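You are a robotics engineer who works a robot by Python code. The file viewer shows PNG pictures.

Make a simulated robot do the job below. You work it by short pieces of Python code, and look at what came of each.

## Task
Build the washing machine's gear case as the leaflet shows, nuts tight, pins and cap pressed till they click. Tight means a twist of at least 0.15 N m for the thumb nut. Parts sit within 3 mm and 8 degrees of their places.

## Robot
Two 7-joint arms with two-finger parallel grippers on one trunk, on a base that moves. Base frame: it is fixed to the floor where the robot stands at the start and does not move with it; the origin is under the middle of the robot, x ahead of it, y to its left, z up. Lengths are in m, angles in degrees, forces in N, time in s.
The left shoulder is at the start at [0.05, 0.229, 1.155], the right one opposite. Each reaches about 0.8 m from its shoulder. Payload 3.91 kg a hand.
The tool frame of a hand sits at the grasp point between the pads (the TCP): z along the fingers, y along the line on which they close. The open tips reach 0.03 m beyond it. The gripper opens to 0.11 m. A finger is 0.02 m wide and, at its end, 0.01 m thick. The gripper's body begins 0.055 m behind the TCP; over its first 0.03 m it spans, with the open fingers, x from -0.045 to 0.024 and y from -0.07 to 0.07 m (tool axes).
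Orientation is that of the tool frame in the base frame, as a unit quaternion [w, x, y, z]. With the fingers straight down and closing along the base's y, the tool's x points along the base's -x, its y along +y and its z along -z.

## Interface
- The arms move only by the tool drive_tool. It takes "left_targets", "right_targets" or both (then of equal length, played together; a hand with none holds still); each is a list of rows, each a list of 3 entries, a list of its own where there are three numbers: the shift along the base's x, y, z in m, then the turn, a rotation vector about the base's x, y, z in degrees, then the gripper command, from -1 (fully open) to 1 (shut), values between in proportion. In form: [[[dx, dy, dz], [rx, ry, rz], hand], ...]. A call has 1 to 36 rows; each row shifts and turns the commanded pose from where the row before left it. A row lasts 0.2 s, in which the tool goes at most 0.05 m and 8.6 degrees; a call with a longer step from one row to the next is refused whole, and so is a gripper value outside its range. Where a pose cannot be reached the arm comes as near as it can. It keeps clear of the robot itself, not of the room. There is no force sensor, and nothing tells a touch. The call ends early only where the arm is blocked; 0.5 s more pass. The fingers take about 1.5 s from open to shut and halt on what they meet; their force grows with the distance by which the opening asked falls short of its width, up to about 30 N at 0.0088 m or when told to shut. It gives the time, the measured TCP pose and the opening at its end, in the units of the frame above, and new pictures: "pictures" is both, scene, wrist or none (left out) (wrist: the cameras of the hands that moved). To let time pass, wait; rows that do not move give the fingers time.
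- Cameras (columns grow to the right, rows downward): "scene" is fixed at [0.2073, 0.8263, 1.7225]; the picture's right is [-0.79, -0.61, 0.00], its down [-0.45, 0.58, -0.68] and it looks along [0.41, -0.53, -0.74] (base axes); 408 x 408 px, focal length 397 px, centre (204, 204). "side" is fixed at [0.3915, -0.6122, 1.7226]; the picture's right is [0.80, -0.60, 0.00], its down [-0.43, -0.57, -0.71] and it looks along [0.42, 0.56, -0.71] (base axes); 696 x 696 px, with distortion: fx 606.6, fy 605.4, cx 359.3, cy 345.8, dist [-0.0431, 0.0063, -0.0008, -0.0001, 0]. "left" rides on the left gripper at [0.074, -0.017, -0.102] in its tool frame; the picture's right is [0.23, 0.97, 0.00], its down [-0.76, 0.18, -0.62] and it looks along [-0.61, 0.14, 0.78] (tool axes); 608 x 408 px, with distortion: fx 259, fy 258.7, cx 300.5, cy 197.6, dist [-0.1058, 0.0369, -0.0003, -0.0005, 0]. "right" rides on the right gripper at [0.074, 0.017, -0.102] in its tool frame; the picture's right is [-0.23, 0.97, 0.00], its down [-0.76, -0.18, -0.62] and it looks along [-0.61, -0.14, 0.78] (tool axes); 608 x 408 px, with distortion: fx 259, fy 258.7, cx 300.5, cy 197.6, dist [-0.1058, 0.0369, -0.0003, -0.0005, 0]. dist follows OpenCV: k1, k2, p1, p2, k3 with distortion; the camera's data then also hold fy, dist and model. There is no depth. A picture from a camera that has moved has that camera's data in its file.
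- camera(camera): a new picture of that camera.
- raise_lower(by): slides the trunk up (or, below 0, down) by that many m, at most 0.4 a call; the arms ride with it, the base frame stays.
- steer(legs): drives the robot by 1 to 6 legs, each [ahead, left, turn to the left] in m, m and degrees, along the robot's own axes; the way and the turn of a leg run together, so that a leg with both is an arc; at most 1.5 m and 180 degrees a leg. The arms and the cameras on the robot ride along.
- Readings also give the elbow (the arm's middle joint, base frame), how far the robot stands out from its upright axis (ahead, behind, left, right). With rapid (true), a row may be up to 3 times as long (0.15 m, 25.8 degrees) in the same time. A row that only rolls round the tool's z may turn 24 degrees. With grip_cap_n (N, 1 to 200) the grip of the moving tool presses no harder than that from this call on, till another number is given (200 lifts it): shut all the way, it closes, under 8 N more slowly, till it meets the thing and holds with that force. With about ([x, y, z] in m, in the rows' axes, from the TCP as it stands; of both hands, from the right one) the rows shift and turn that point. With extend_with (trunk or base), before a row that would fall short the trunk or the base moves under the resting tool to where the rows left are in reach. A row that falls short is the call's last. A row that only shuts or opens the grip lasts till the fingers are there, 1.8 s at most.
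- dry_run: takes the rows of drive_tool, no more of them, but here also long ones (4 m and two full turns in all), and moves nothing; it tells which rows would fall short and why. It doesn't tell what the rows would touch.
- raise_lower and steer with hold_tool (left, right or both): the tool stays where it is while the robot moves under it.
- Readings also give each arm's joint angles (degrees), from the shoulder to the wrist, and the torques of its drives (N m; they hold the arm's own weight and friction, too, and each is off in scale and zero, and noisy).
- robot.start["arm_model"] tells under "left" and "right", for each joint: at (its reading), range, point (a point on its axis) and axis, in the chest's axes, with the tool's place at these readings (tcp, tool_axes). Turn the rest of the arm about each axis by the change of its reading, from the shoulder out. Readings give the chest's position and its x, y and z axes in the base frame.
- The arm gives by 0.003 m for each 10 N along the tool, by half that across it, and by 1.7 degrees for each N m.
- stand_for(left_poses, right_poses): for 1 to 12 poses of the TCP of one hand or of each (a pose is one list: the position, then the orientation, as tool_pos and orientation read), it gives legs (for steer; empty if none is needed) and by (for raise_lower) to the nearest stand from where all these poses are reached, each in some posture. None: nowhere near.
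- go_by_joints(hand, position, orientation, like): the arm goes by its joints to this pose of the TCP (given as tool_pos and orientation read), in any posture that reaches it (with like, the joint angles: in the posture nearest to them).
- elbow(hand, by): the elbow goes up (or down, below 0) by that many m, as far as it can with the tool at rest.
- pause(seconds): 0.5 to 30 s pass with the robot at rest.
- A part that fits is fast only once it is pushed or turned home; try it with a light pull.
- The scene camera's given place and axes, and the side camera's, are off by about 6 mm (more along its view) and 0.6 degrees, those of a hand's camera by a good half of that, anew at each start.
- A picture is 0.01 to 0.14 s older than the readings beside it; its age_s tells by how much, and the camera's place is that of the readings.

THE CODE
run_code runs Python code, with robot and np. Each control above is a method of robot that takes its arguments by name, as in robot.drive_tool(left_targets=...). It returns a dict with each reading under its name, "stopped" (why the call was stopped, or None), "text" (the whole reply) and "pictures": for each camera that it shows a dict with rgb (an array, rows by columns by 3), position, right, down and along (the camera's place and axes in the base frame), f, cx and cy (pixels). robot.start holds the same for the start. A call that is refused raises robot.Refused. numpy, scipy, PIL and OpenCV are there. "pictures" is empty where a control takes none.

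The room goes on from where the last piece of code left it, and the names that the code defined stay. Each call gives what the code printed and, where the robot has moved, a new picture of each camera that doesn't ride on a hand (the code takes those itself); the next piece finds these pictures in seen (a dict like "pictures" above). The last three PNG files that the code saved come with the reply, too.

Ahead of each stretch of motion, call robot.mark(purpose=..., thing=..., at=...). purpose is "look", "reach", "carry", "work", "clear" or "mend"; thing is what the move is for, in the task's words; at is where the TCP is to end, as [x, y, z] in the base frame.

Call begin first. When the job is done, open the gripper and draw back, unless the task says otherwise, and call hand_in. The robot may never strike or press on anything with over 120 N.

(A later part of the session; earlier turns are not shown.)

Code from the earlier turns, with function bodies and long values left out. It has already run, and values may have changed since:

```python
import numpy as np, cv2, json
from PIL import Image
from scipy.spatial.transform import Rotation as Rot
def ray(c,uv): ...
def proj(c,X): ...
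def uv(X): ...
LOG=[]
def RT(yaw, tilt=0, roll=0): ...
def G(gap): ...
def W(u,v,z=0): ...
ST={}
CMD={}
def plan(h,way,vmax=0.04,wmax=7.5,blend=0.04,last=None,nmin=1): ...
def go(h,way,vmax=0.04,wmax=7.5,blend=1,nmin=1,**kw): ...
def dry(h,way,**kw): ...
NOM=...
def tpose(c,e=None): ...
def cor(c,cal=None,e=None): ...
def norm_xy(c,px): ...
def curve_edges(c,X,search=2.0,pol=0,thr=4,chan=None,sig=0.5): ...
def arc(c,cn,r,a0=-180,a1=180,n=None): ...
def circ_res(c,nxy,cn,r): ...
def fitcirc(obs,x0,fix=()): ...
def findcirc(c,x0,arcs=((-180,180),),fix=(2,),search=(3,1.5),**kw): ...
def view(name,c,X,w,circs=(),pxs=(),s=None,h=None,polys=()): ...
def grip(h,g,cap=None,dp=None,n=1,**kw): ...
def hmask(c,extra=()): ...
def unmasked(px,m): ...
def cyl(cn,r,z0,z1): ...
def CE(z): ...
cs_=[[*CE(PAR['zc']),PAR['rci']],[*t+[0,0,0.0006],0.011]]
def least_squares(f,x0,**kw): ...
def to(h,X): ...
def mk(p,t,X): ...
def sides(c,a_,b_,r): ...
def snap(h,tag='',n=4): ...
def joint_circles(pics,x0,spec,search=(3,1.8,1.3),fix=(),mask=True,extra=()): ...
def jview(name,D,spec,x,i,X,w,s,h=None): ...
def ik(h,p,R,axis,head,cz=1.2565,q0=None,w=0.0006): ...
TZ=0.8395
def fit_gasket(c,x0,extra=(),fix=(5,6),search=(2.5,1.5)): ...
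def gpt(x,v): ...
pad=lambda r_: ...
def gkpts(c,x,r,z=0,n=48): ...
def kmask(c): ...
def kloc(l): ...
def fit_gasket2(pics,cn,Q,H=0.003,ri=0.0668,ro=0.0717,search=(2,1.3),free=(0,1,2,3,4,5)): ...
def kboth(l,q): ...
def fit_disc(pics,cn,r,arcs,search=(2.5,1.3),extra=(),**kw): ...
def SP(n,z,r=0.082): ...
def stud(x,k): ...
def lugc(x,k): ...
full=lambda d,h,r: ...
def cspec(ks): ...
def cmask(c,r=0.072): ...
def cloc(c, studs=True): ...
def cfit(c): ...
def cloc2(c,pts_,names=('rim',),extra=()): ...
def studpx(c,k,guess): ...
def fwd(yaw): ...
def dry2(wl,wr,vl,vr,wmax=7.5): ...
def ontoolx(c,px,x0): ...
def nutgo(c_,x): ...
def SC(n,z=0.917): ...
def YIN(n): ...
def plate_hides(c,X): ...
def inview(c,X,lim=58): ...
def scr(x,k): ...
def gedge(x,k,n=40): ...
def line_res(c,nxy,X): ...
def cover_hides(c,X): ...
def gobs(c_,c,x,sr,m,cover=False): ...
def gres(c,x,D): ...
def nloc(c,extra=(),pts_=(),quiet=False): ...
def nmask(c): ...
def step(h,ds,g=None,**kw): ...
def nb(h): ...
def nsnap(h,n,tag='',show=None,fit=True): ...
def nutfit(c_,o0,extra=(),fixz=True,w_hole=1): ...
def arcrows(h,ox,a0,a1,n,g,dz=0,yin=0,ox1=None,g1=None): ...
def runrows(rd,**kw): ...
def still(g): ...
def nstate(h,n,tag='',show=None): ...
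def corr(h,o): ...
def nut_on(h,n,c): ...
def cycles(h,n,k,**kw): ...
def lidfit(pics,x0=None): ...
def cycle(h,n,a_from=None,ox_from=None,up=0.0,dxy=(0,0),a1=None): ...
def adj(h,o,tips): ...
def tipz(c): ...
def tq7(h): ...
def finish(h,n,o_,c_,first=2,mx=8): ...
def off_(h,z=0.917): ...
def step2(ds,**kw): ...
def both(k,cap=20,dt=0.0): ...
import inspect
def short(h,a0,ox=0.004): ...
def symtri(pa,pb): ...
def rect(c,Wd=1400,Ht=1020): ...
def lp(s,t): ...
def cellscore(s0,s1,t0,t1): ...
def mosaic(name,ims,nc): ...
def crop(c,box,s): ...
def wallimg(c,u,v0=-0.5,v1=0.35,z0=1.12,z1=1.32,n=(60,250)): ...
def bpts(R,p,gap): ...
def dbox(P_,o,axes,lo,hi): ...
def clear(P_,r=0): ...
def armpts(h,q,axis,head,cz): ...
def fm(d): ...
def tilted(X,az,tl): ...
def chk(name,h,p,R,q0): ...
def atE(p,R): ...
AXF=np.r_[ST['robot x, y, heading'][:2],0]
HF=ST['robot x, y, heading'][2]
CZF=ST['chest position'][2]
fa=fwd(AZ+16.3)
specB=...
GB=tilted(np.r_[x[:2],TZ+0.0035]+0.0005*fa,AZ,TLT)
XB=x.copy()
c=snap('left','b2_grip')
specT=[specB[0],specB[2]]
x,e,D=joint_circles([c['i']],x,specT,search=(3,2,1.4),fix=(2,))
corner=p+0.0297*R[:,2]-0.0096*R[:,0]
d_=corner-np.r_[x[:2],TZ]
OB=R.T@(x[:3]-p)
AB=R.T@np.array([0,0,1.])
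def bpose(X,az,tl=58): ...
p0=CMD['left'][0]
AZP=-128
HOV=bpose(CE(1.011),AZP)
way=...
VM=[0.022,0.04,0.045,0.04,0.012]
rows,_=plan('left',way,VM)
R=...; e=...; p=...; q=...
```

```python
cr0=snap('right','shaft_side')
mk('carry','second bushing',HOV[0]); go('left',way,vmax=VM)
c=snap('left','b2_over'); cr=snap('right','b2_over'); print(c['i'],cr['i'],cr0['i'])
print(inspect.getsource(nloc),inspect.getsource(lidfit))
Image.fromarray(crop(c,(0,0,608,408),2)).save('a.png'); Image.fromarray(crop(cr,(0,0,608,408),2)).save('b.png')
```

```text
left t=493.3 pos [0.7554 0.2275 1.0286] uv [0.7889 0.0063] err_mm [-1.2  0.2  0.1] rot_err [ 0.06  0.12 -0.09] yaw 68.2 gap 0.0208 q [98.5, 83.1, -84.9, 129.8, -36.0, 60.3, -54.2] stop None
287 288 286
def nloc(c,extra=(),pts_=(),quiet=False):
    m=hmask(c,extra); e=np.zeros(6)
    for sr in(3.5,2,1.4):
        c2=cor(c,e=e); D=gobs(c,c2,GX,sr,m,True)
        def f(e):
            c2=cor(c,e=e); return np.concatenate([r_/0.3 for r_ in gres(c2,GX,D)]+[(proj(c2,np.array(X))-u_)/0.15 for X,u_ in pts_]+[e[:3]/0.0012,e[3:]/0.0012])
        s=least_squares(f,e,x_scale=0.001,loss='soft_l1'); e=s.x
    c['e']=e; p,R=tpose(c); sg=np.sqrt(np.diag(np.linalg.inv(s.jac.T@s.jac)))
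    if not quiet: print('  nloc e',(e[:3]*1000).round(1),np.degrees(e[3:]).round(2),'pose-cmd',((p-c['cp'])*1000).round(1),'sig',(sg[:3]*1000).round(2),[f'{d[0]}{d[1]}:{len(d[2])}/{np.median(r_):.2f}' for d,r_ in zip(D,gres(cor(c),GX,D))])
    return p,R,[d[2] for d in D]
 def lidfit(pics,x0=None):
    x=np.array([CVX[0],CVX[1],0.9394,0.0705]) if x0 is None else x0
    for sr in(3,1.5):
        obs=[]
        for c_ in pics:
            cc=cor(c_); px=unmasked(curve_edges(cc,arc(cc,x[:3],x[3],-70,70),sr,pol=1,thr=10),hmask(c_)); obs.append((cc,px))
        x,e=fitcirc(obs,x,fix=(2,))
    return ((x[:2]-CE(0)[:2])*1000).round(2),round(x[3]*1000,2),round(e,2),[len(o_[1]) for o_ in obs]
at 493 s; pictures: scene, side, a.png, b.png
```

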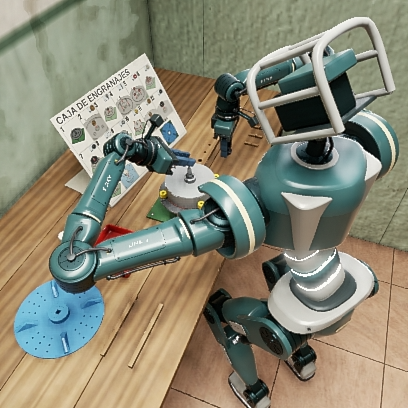

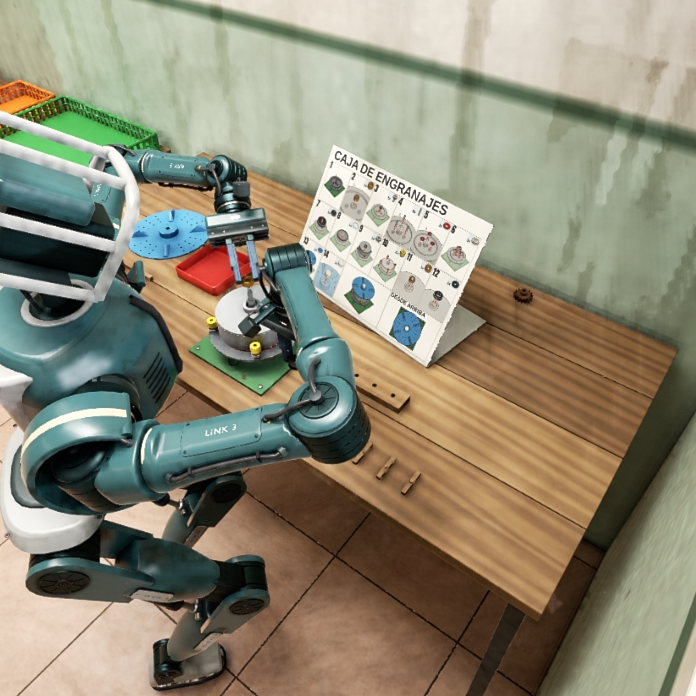

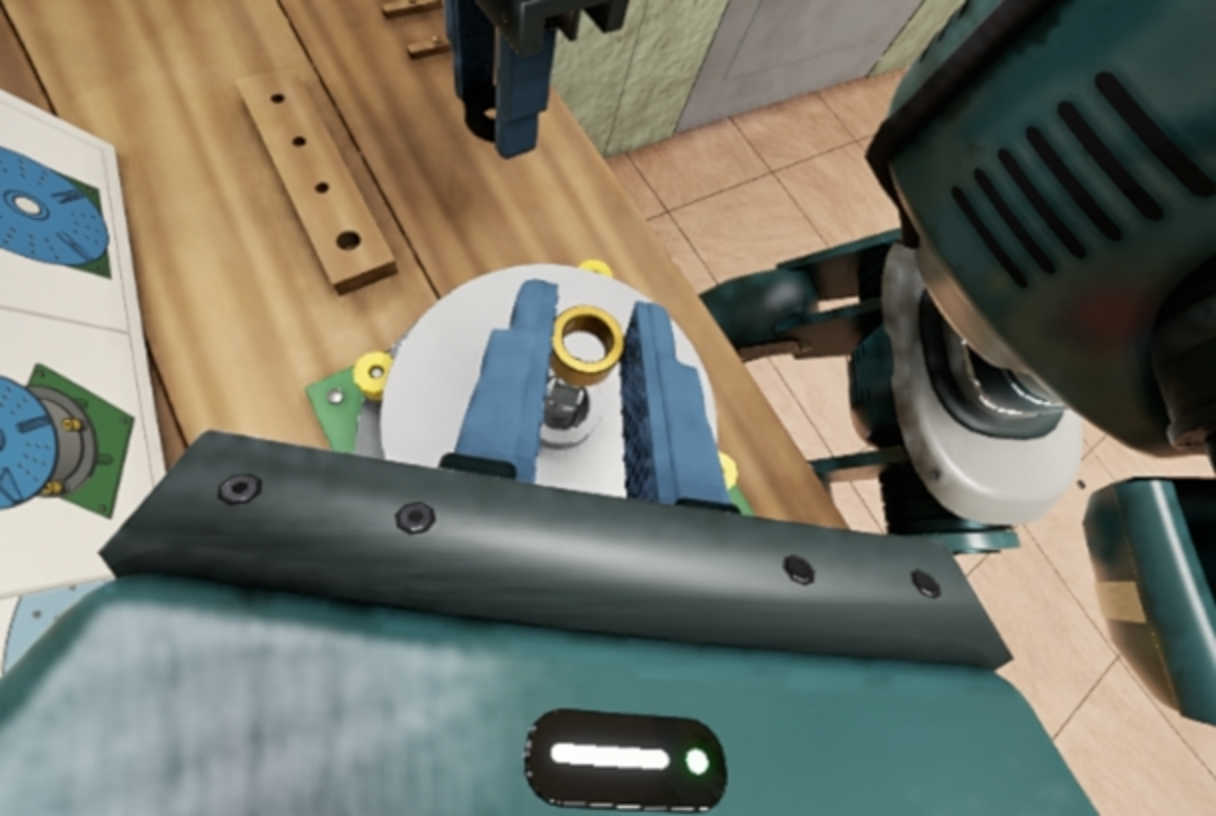

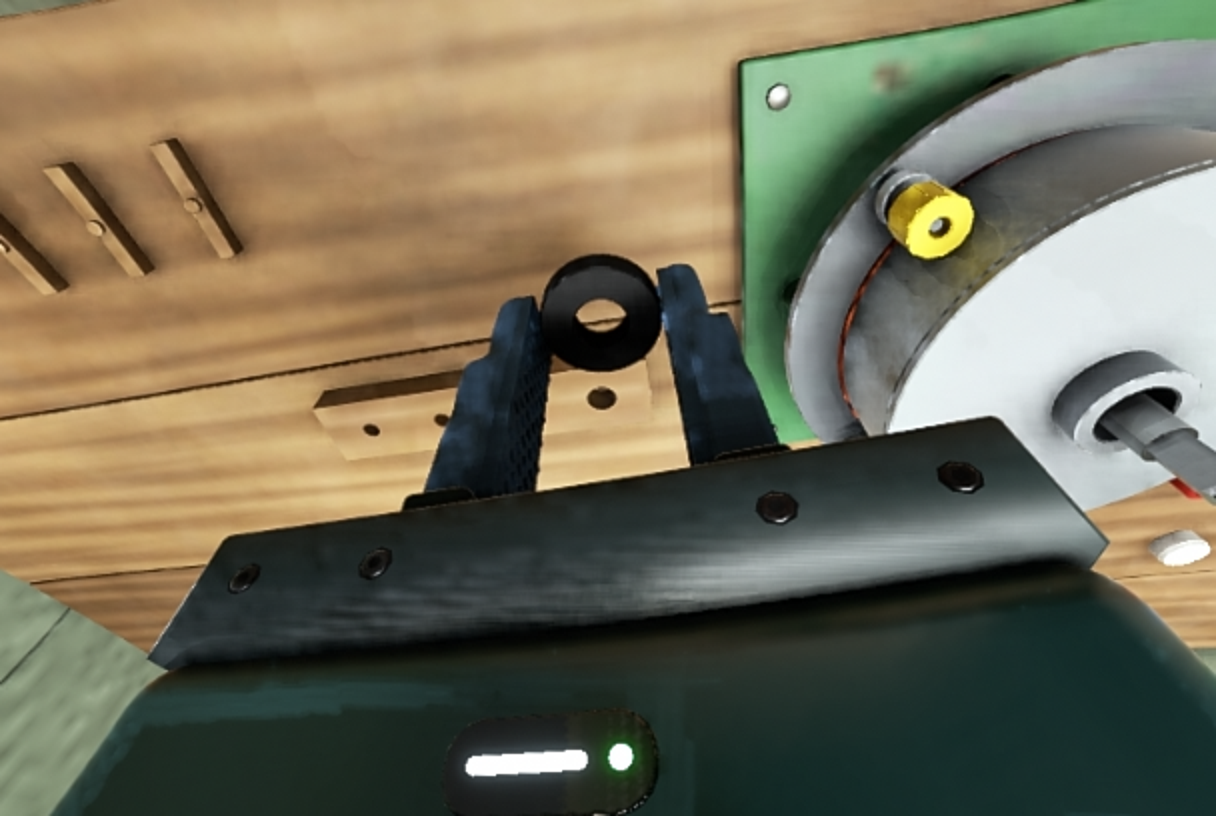

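```python
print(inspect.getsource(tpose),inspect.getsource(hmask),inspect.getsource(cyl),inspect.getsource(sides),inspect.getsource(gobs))
nloc(cr); print(lidfit([cr]))
nloc(c); print(lidfit([c]))
cs_=[[*CE(0.9507),0.017],[*CE(0.9507),0.0113],[*CE(0.961),0.007],[*CE(0.989),0.004],[*CE(0.9394),0.017]]
view('b.png',cor(cr),CE(0.955),50,cs_,s=9)
p,R=tpose(c); view('a.png',cor(c),CE(0.975),45,cs_+[[*(p+R@OB),0.0108],[*(p+R@OB-[0,0,0.0117]),0.0108]],s=10);
```

```text
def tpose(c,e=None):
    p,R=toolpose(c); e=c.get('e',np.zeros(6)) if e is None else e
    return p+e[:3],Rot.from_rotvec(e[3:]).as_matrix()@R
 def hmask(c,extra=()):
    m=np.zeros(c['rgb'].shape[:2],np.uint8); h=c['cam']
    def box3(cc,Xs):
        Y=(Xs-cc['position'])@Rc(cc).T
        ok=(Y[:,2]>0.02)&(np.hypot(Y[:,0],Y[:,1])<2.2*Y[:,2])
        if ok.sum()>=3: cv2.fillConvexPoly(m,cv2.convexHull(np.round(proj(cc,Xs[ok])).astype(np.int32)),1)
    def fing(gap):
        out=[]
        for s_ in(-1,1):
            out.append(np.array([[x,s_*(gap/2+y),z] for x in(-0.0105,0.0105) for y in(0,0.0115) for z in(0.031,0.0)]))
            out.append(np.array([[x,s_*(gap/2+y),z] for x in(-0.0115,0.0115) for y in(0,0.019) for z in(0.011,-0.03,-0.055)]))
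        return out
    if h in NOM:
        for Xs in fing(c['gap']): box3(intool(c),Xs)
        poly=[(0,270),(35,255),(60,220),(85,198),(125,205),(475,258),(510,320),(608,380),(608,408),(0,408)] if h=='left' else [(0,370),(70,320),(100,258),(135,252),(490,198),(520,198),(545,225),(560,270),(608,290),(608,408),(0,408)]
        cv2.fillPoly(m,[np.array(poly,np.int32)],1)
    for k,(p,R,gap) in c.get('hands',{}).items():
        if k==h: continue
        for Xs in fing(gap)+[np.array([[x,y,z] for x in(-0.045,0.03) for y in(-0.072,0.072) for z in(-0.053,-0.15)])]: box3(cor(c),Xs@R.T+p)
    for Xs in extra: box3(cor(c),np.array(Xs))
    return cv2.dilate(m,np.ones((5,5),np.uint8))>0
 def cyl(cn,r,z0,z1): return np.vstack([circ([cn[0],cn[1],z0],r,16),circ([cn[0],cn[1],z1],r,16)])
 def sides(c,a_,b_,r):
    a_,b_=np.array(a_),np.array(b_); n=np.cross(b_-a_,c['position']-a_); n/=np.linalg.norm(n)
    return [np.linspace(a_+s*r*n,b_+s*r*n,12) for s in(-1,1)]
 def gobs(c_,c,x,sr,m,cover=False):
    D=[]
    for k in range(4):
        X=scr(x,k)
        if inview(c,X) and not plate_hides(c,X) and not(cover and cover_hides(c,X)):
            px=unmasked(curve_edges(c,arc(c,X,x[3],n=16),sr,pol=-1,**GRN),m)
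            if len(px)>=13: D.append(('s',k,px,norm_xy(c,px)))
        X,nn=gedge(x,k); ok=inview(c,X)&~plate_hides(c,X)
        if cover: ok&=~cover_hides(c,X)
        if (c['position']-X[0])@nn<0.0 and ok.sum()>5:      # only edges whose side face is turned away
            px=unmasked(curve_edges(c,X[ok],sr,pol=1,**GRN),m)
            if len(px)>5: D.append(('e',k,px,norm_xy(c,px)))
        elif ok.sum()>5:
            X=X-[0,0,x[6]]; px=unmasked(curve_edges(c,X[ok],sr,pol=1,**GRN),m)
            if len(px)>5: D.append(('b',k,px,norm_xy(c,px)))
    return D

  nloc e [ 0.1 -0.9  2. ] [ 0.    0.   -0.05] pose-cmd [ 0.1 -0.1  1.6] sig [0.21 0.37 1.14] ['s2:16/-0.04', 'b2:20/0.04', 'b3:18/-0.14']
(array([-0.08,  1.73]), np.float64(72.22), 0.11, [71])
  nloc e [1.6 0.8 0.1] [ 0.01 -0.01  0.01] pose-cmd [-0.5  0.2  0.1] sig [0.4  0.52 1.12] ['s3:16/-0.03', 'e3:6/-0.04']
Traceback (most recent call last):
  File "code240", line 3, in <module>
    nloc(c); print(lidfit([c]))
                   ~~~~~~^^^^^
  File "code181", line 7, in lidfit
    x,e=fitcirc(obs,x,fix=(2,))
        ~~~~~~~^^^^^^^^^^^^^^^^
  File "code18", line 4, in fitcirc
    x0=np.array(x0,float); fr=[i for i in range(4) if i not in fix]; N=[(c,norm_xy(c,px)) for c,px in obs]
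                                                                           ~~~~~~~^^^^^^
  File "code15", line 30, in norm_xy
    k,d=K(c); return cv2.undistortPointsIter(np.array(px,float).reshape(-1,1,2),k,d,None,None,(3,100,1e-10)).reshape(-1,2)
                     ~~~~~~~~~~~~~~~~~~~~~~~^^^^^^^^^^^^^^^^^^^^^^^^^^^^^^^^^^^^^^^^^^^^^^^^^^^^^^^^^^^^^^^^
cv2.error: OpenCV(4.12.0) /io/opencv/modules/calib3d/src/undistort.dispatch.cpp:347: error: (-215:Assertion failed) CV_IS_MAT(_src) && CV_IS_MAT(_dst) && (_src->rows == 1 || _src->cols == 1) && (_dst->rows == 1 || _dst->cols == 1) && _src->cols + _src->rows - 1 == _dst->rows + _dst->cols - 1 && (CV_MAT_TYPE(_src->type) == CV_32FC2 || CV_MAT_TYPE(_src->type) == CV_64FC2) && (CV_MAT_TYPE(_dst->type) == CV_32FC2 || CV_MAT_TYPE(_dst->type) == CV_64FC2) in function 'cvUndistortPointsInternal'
at 493 s; pictures: none, as the robot has not moved
```

```python
cs_=[[*CE(0.9507),0.017],[*CE(0.9507),0.0113],[*CE(0.961),0.007],[*CE(0.989),0.004],[*CE(0.9394),0.017]]
view('b.png',cor(cr),CE(0.955),50,cs_,s=10)
p,R=tpose(c); view('a.png',cor(c),CE(0.975),45,cs_+[[*(p+R@OB),0.0108],[*(p+R@OB-[0,0,0.0117]),0.0108]],s=11); print((p+R@OB-CE(0))*1000)
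```

```text
[  -0.6926   -0.8226 1012.5596]
at 493 s; pictures: b.png, a.png
```

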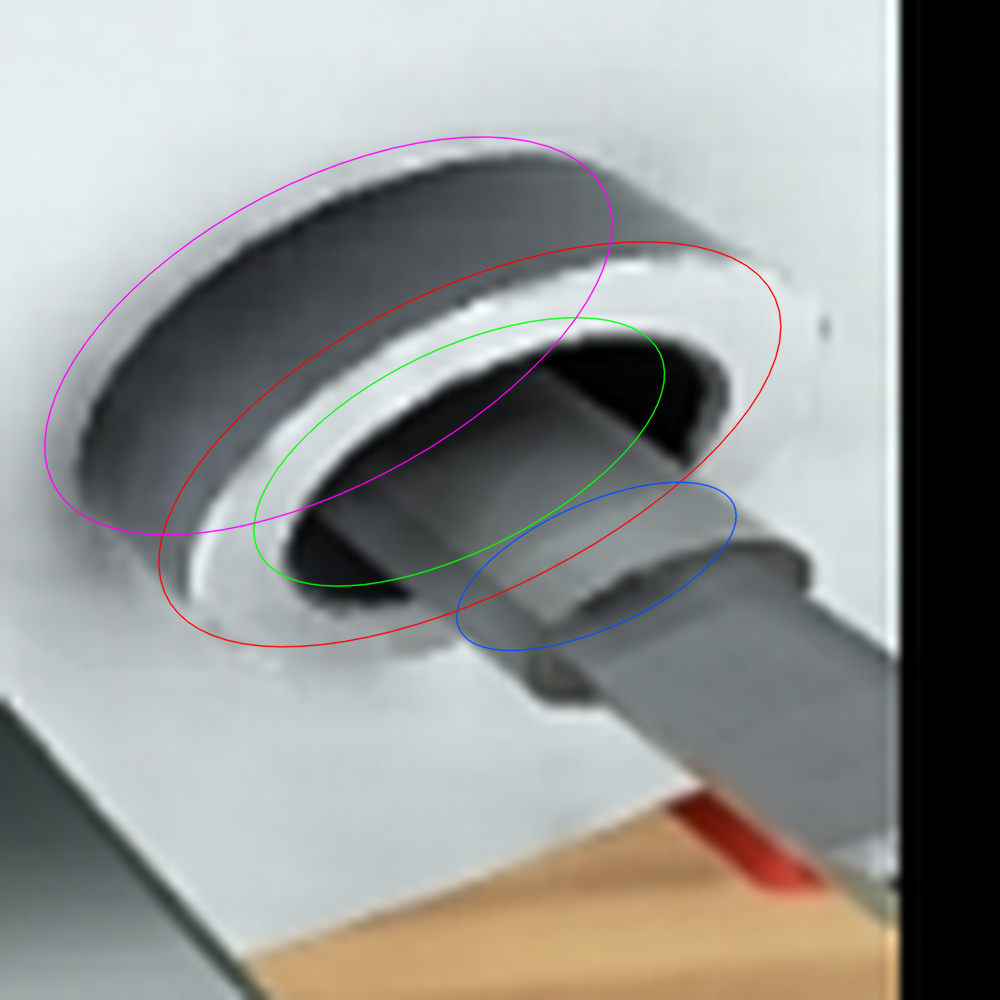

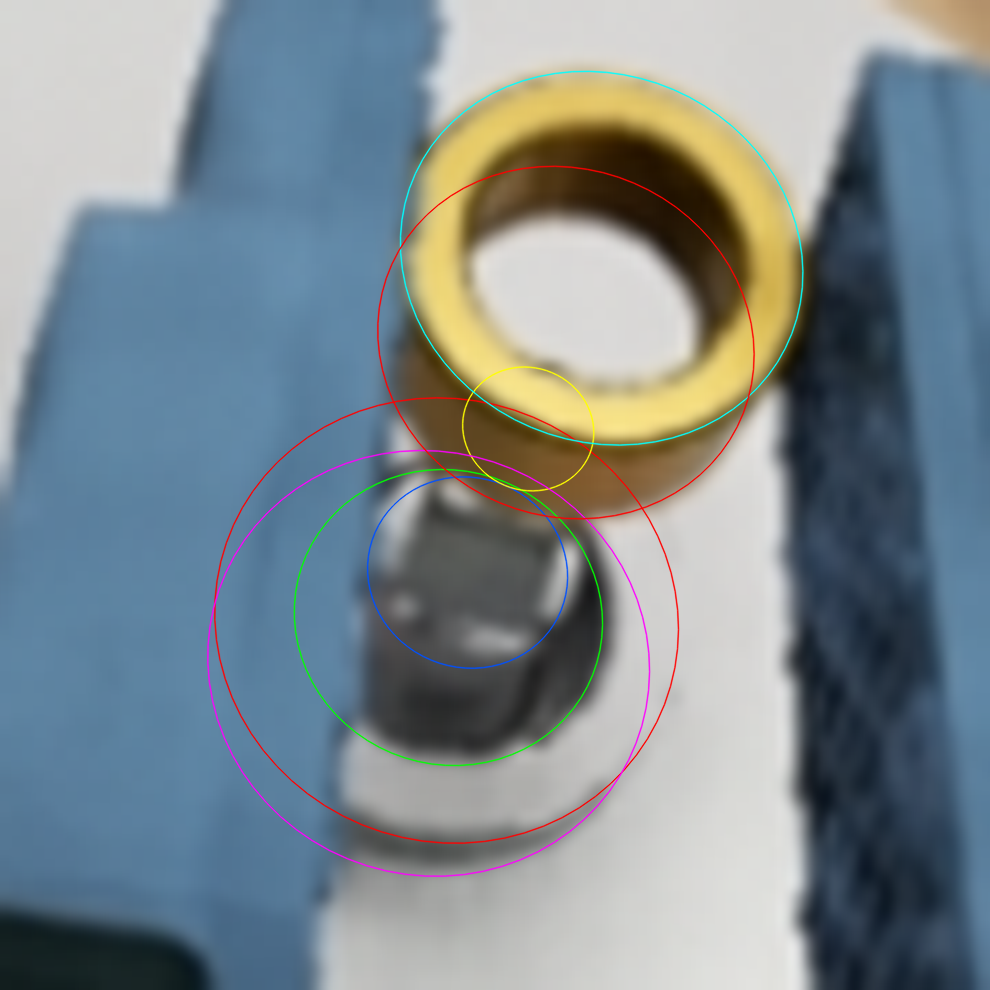

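```python
cand=[]
for c_ in LOG[139:]:
    if c_['cam'] in NOM and c_['tag']!='tw':
        cc=cor(c_); P3=np.array([CE(0.96),CE(0.99)])
        if inview(cc,P3,60).all():
            u_=proj(cc,P3).astype(int)
            if not hmask(c_)[u_[:,1],u_[:,0]].any(): cand.append((c_['i'],c_['tag'],round(float(np.linalg.norm(u_[0]-u_[1])),1)))
print(cand)
sel=[i for i,_,_ in sorted(cand,key=lambda t:-t[2])[:8]]; print(sel)
cs_=[[*CE(0.961),0.007],[*CE(0.979),0.007],[*CE(0.989),0.004]]
mosaic('a.png',[view(None,cor(LOG[i]),CE(0.972),45,cs_,s=4) for i in sel],4)
```

```text
[(146, '', 41.1), (148, 'watchE', 43.9), (152, 'cover_over', 20.0), (154, 'cover_low', 29.0), (156, 'cover_low2', 37.0), (158, 'cover_down', 40.0), (160, 'cover_rel', 40.0), (281, 'travel', 16.4), (287, 'b2_over', 15.2)]
[148, 146, 158, 160, 156, 154, 152, 281]
at 493 s; pictures: a.png
```

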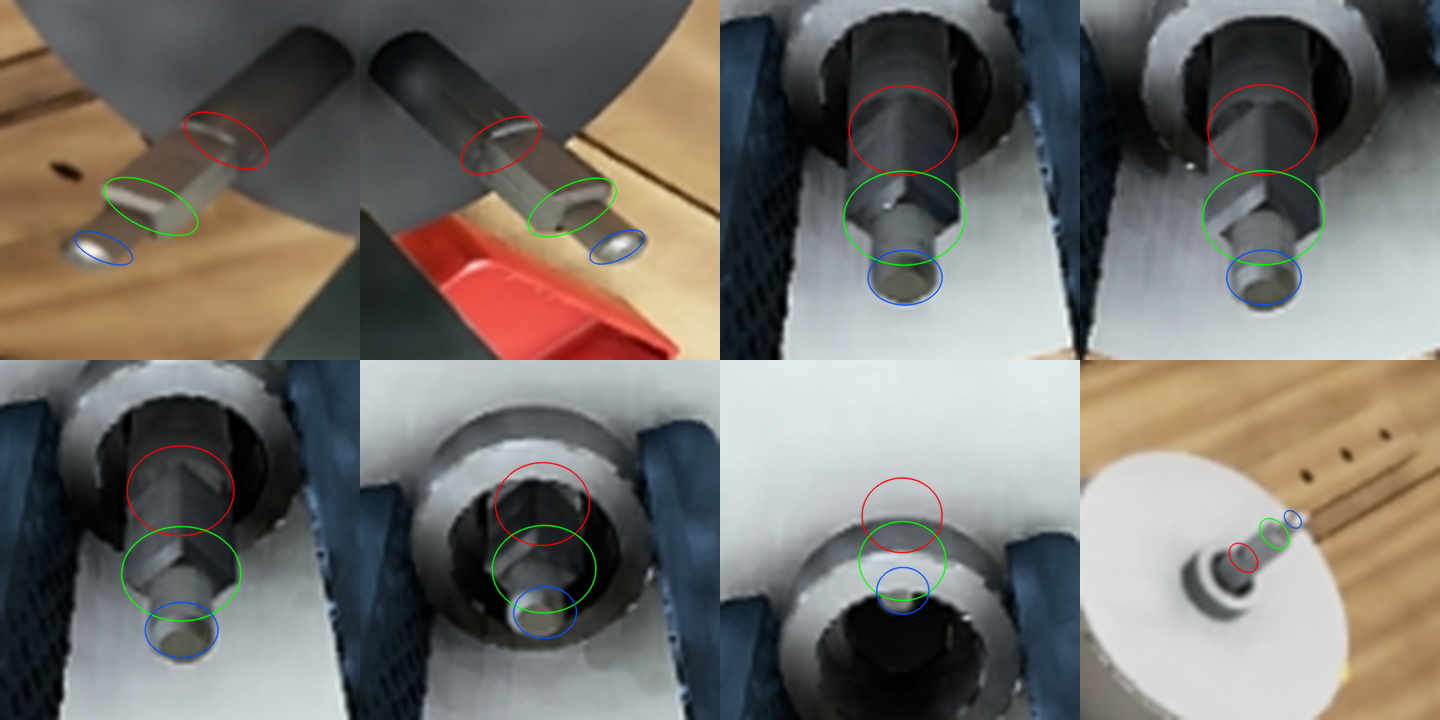

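```python
cc=cor(c); m=hmask(c,[cyl(p+R@OB,0.012,1.0,1.013)])
xb=np.array([*CE(0.9507),0.0116])
for sr in(2.5,1.5):
    px=unmasked(curve_edges(cc,arc(cc,xb[:3],xb[3],-20,125,30),sr,pol=-1,thr=12),np.zeros_like(m)); xb,e=fitcirc([(cc,px)],xb,fix=(2,3))
print('counterbore (left view)',((xb[:2]-CE(0)[:2])*1000).round(2),e,len(px))
c2=cor(cr); xr=np.array([*CE(0.9507),0.0116])+[0,0.002,0,0]
for sr in(4,2):
    px2=curve_edges(c2,arc(c2,xr[:3],xr[3],-100,100,40),sr,pol=-1,thr=12); xr,e=fitcirc([(c2,px2)],xr,fix=(2,))
print('counterbore (right view)',((xr[:2]-CE(0)[:2])*1000).round(2),xr[3],e,len(px2))
n_=np.cross([0,0,1],c2['position']-xr[:3]); n_/=np.linalg.norm(n_); off=[]
for X_ in sides(c2,np.r_[xr[:2],0.945],np.r_[xr[:2],0.9485],0.007):
    q_=curve_edges(c2,X_,2.5,thr=8); 
    for u_ in q_:
        o_,v_=ray(c2,u_); t_=((xr[:2]-o_[:2])@v_[:2])/(v_[:2]@v_[:2]); off.append((o_+t_*v_-xr[:3])@n_)
off=np.array(off); print('shaft sides',n_.round(2),np.median(off[off<0])*1000,np.median(off[off>0])*1000)
view('a.png',cc,CE(0.955),25,[xb],[px],s=16);view('b.png',c2,CE(0.955),40,[xr],[px2],s=10);
```

```text
counterbore (left view) [-0.78 -0.6 ] 0.22837603544408264 29
counterbore (right view) [1.51 4.65] 0.011970336791353994 0.12788767487221747 40
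shaft sides [ 0.91 -0.4   0.  ] -7.036414350446577 7.917077214886169
at 493 s; pictures: a.png, b.png
```

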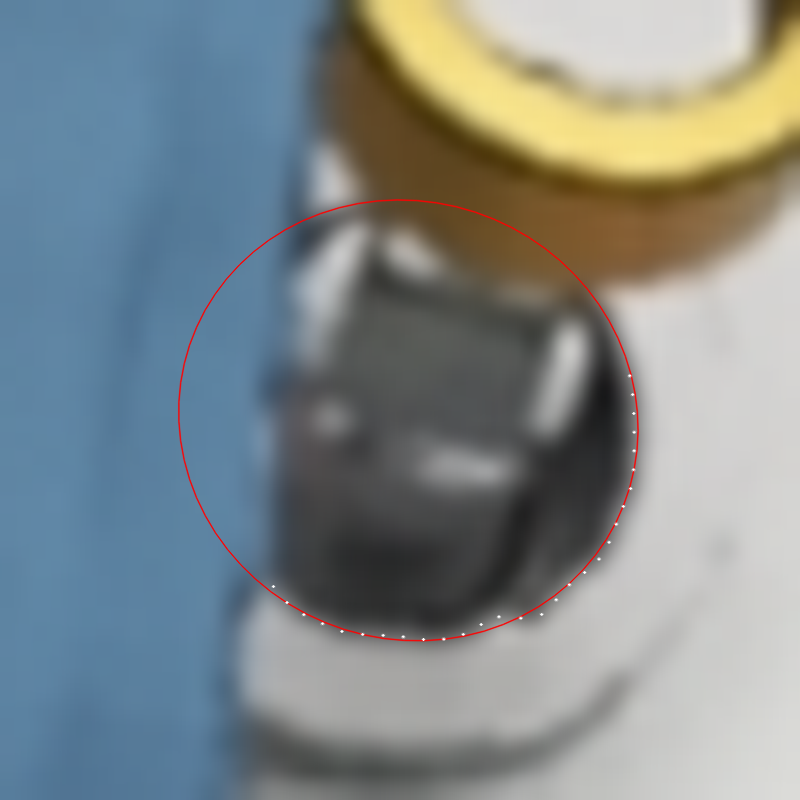

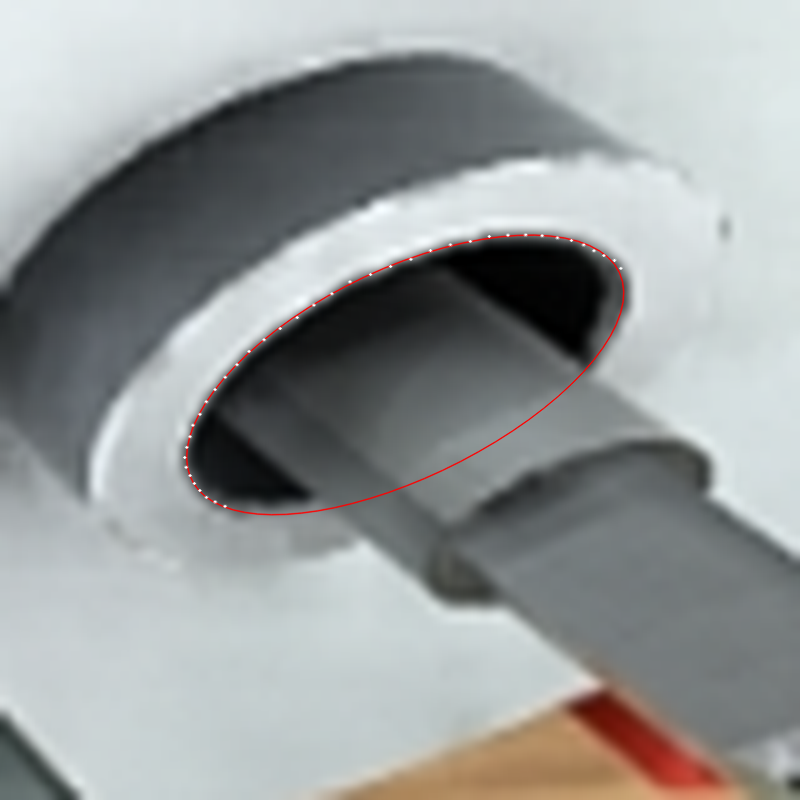

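```python
mk('carry','second bushing',CMD['left'][0]-[0,0,0.058])
go('left',[(CMD['left'][0]+[0.00045,0.00035,-0.0165],None,None)],vmax=0.008)
c=snap('left','b2_pin'); cr=snap('right','b2_pin'); cr['e']=LOG[288]['e']; nloc(c); p,R=tpose(c); cc=cor(c); bt=p+R@OB; print((bt-CE(0))*1000)
view('a.png',cc,bt,35,[[*bt,0.0108],[*bt,0.0075],[bt[0],bt[1],0.991,0.003]],s=13); view('b.png',cor(cr),CE(0.965),60,s=7);
```

```text
left t=494.3 pos [0.7563 0.2277 1.0104] uv [0.7898 0.0063] err_mm [-0.8  0.  -1.6] rot_err [ 0.06  0.12 -0.09] yaw 68.2 gap 0.0208 q [96.3, 83.7, -86.1, 130.3, -37.3, 58.8, -56.6] stop None
  nloc e [1.2 0.9 0.1] [ 0.01 -0.01  0.01] pose-cmd [ 0.2  0.3 -0.7] sig [0.4  0.54 1.14] ['s3:16/-0.08']
[  0.4071  -0.3818 995.3227]
at 494 s; pictures: scene, side, a.png, b.png
```

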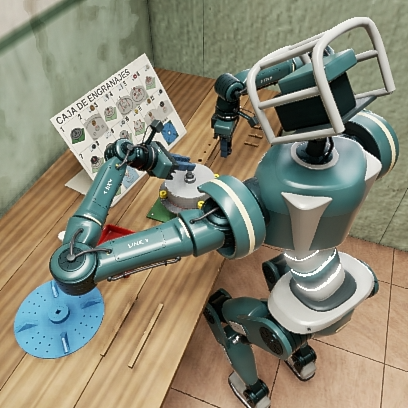

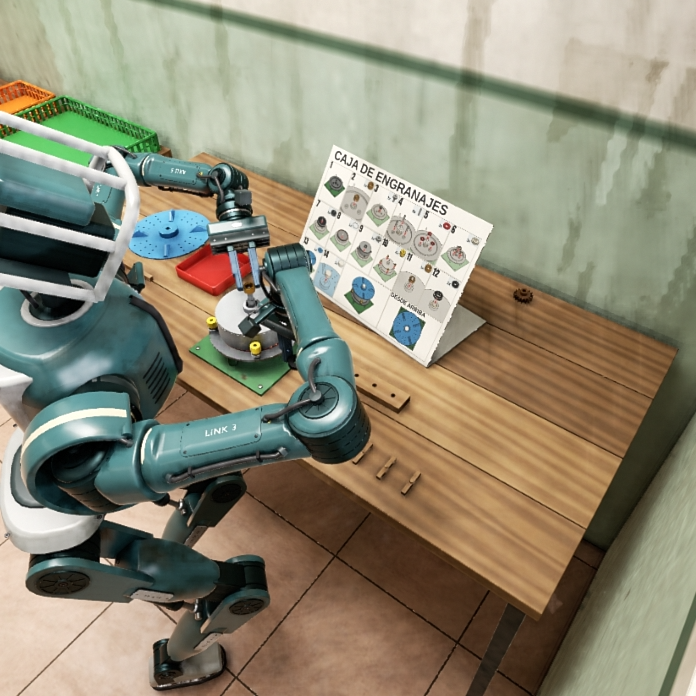

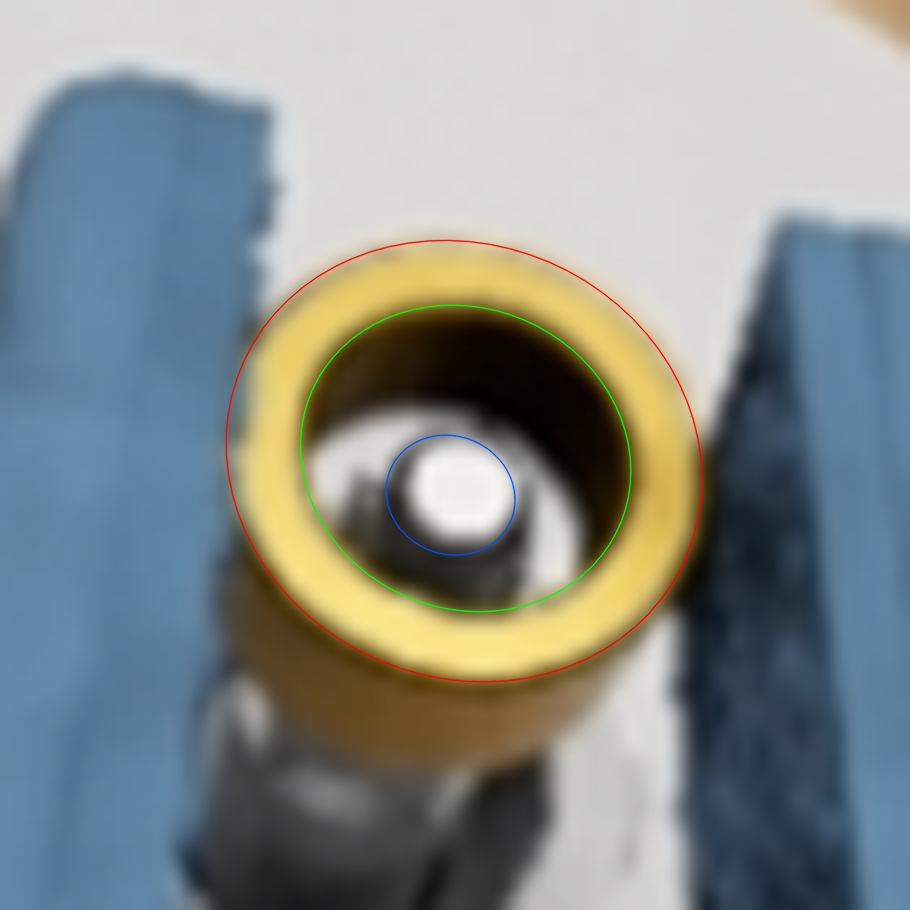

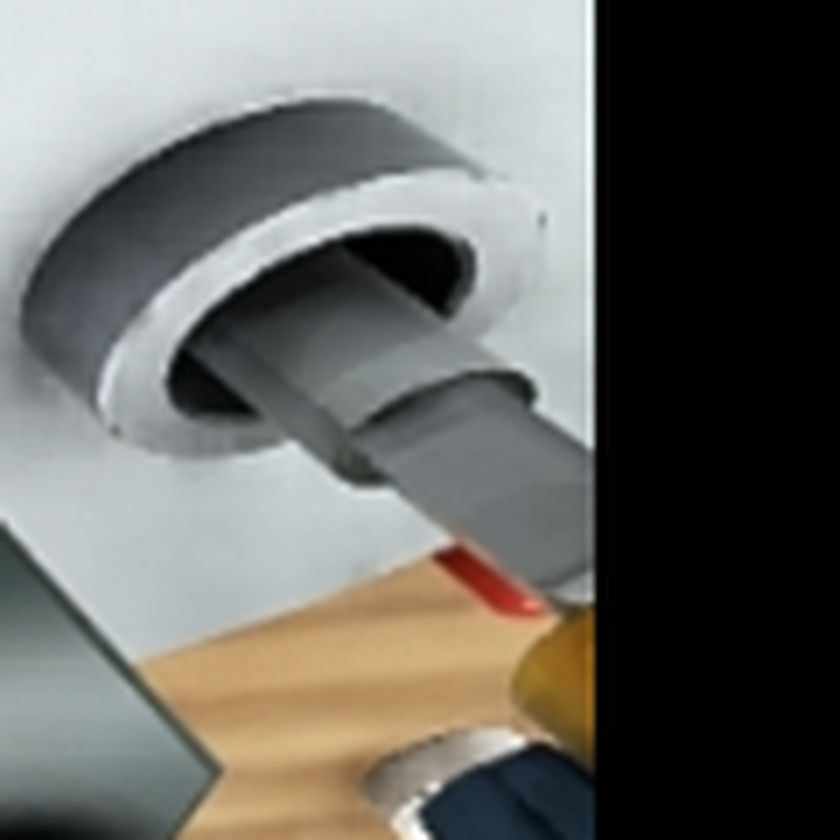

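```python
xp,e,px=findcirc(cc,[bt[0]-0.0004,bt[1],0.991,0.0026],search=(1.5,1.2),pol=1,thr=10); d_=xp[:2]-bt[:2]; print(d_*1000,xp[3],e)
step('left',[[d_[0],d_[1],-0.001]]+[[0,0,-0.003]]*3+[[0,0,-0.005]]*2+[[0,0,-0.004]]+[[0,0,-0.003]])
c=snap('left','b2_low'); cr=snap('right','b2_low'); cr['e']=LOG[288]['e']; nloc(c); p,R=tpose(c); cc=cor(c); bt=p+R@OB; print((bt-CE(0))*1000,ST['left_joint torques'])
view('a.png',cc,bt,45,[[*bt,0.0108],[*bt,0.0075],[bt[0],bt[1],0.991,0.003]],s=10); view('b.png',cor(cr),CE(0.96),60,[[*(bt-[0,0,0.0117]),0.011]],s=7);
```

```text
[-0.7292 -0.1882] 0.002491060274028803 0.29823391729772386
  nloc e [1.3 0.8 0.2] [ 0.   -0.01  0.01] pose-cmd [ 0.5  1.2 -1.8] sig [0.39 0.56 1.12] ['s3:16/-0.06']
[  0.0232   0.3155 967.2457] [6.25, 0.34, 5.79, -1.05, 0.43, -0.33, 0.0]
at 496 s; pictures: scene, side, a.png, b.png
```

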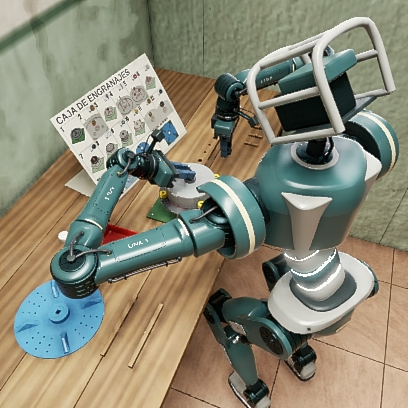

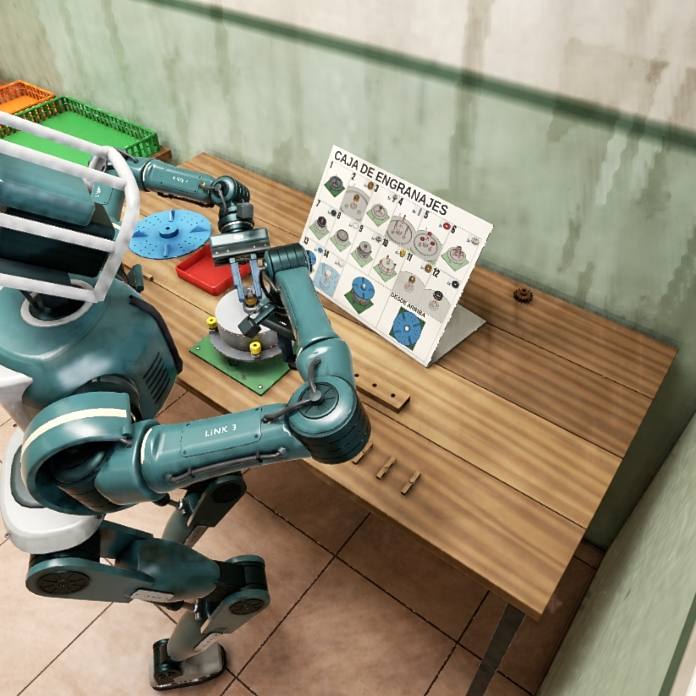

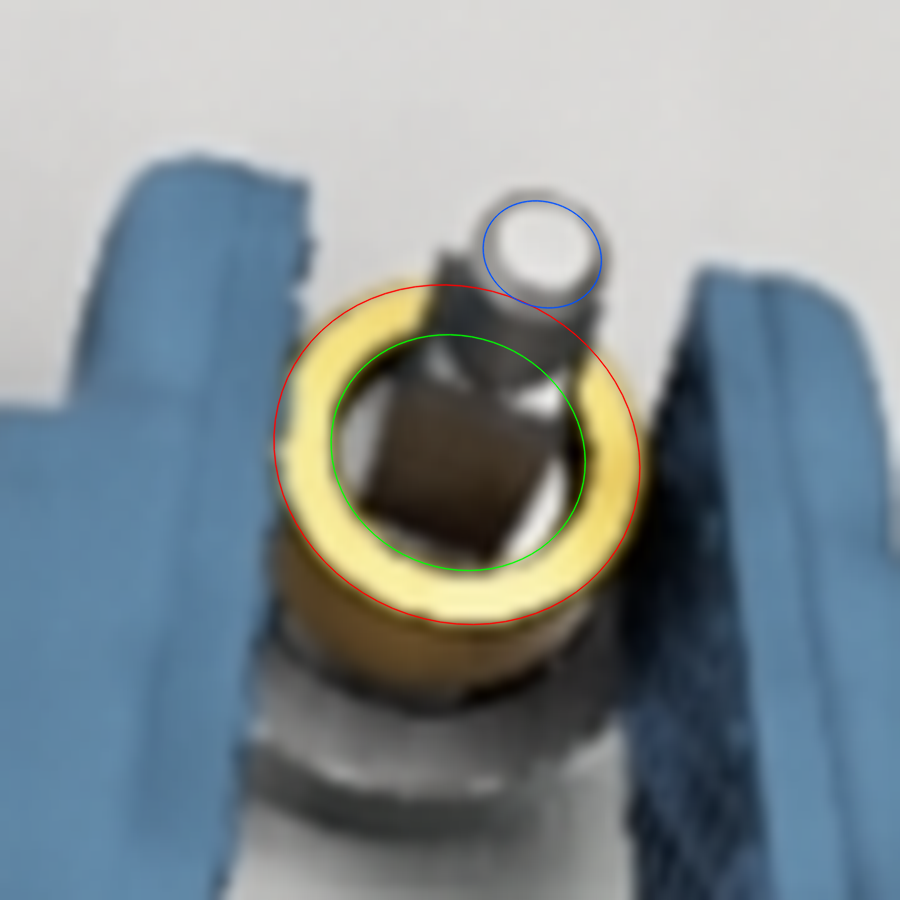

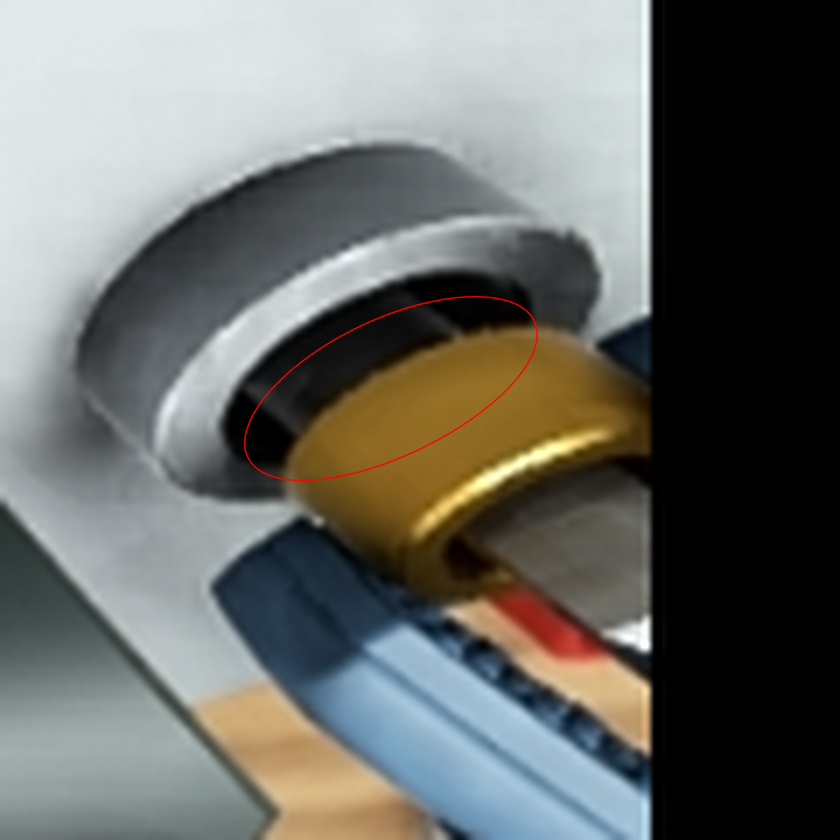

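```python
c2=cor(cr); xq=np.array([xr[0],xr[1],0.956,0.0113])
for sr in(3,1.5):
    px2=curve_edges(c2,arc(c2,xq[:3],xq[3],-85,85,40),sr,pol=1,thr=6,chan=(0.6,0.6,-1.2)); xq,e=fitcirc([(c2,px2)],xq,fix=(3,))
    N_=norm_xy(c2,px2); s=least_squares(lambda y:circ_res(c2,N_,np.r_[xr[:2]+y[0]*n_[:2],y[1]],y[2]),[0,0.956,0.0113],x_scale=0.001,loss='soft_l1',f_scale=0.3); xq=np.r_[xr[:2]+s.x[0]*n_[:2],s.x[1:]]
print('right view: lateral',s.x[0]*1000,'height over boss',(s.x[1]-0.9507)*1000,'r',s.x[2])
xb=np.array([*CE(0.952),0.0168])
for sr in(2,1.2):
    px=curve_edges(cc,arc(cc,xb[:3],xb[3],-38,55,30),sr,pol=1,thr=6); xb,e=fitcirc([(cc,px)],xb,fix=(2,3))
xt,e2,pxt=findcirc(cc,[*bt,0.0075],arcs=((-110,110),),search=(1.5,1.2),pol=-1,thr=6,chan=(0.6,0.6,-1.2))
print('boss (left view)',(xb[:2]-CE(0)[:2])*1000,e,'bushing',(xt[:2]-CE(0)[:2])*1000,xt[3])
view('a.png',cc,bt,40,[xb,xt],[px,pxt],s=10); view('b.png',c2,CE(0.957),40,[xr,xq],[px2],s=10);
```

```text
right view: lateral 0.1506514696281453 height over boss 6.6237797360573225 r 0.011015042870751513
boss (left view) [-0.2329  0.0924] 0.21966552977315035 bushing [-0.1152  0.3262] 0.007524382097744347
at 496 s; pictures: a.png, b.png
```

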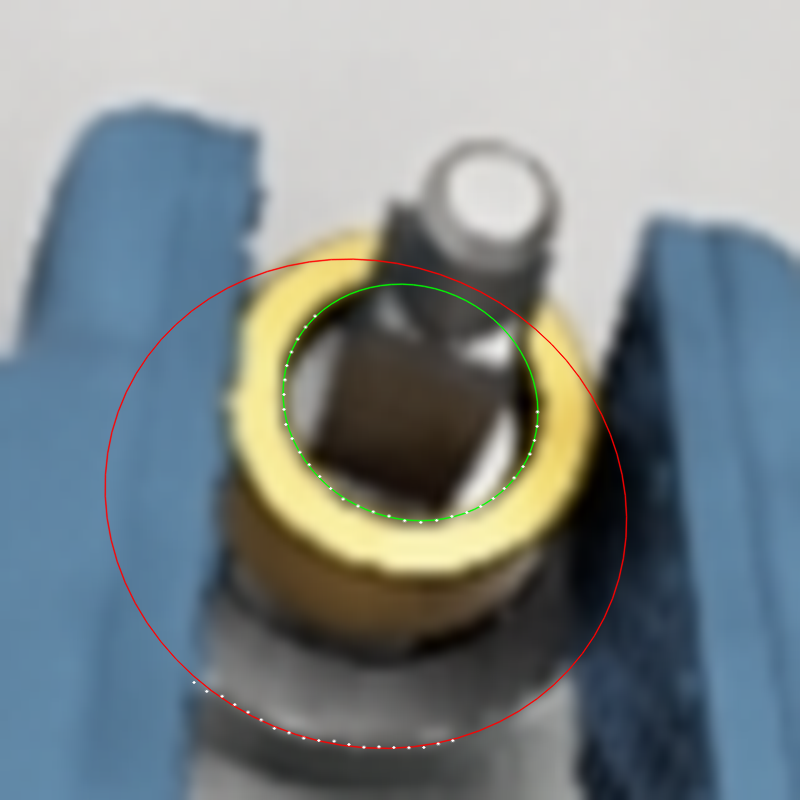

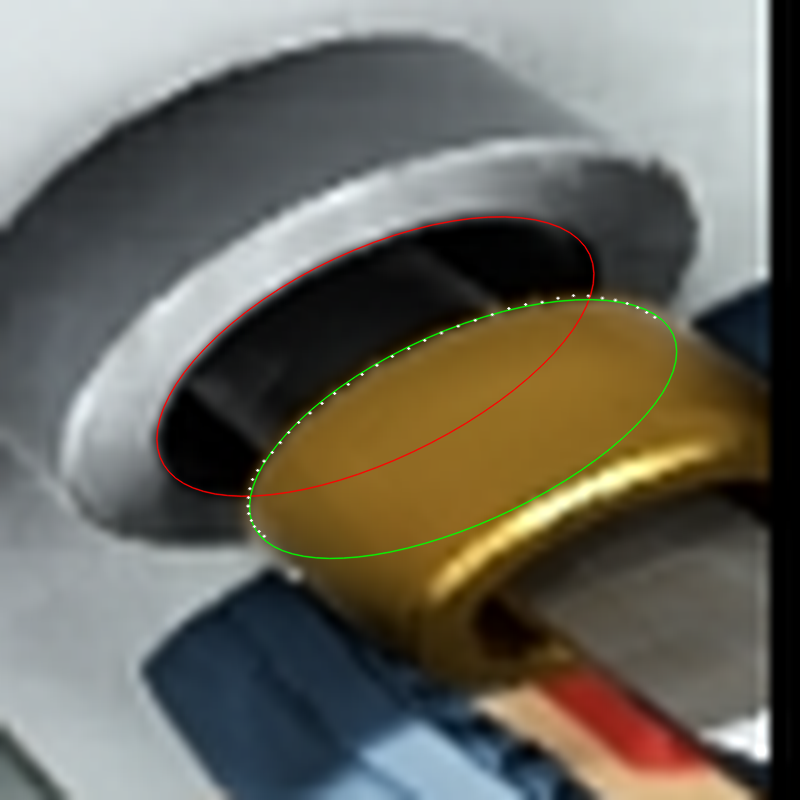

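```python
step('left',[[-0.0002,-0.0003,-0.002],[0,0,-0.002],[0,0,-0.002],[0,0,-0.0016]])
cr=snap('right','b2_in'); cr['e']=LOG[288]['e']; im1=view(None,cor(cr),CE(0.955),40,[xr],s=8); print(ST['left_joint torques'],ST['left_tool_pos'],CMD['left'][0])
grip('left',G(0.027))
c=snap('left','b2_rel'); cr=snap('right','b2_rel'); cr['e']=LOG[288]['e']; nloc(c)
mosaic('b.png',[im1,view(None,cor(cr),CE(0.955),40,[xr],s=8)],2); view('a.png',cor(c),CE(0.955),40,[[*CE(0.952),0.0108]],s=10);
```

```text
[4.55, 0.97, 4.1, -1.56, -0.45, 0.08, 0.0] [0.7553, 0.2286, 0.9779] [0.7561 0.2272 0.9774]
left t=498.5 pos [0.7554 0.2298 0.9742] uv [0.7895 0.0085] err_mm [-0.7  2.6 -3.2] rot_err [-0.2  -0.05 -0.16] yaw 68.1 gap 0.0329 q [91.3, 84.7, -88.8, 131.2, -39.8, 55.5, -62.0] stop None
  nloc e [1.4 0.3 0.1] [ 0.   -0.01  0.01] pose-cmd [ 0.8  2.1 -2.3] sig [0.38 0.51 1.02] ['e0:6/-0.04', 's3:16/0.05']
at 499 s; pictures: scene, side, b.png, a.png
```

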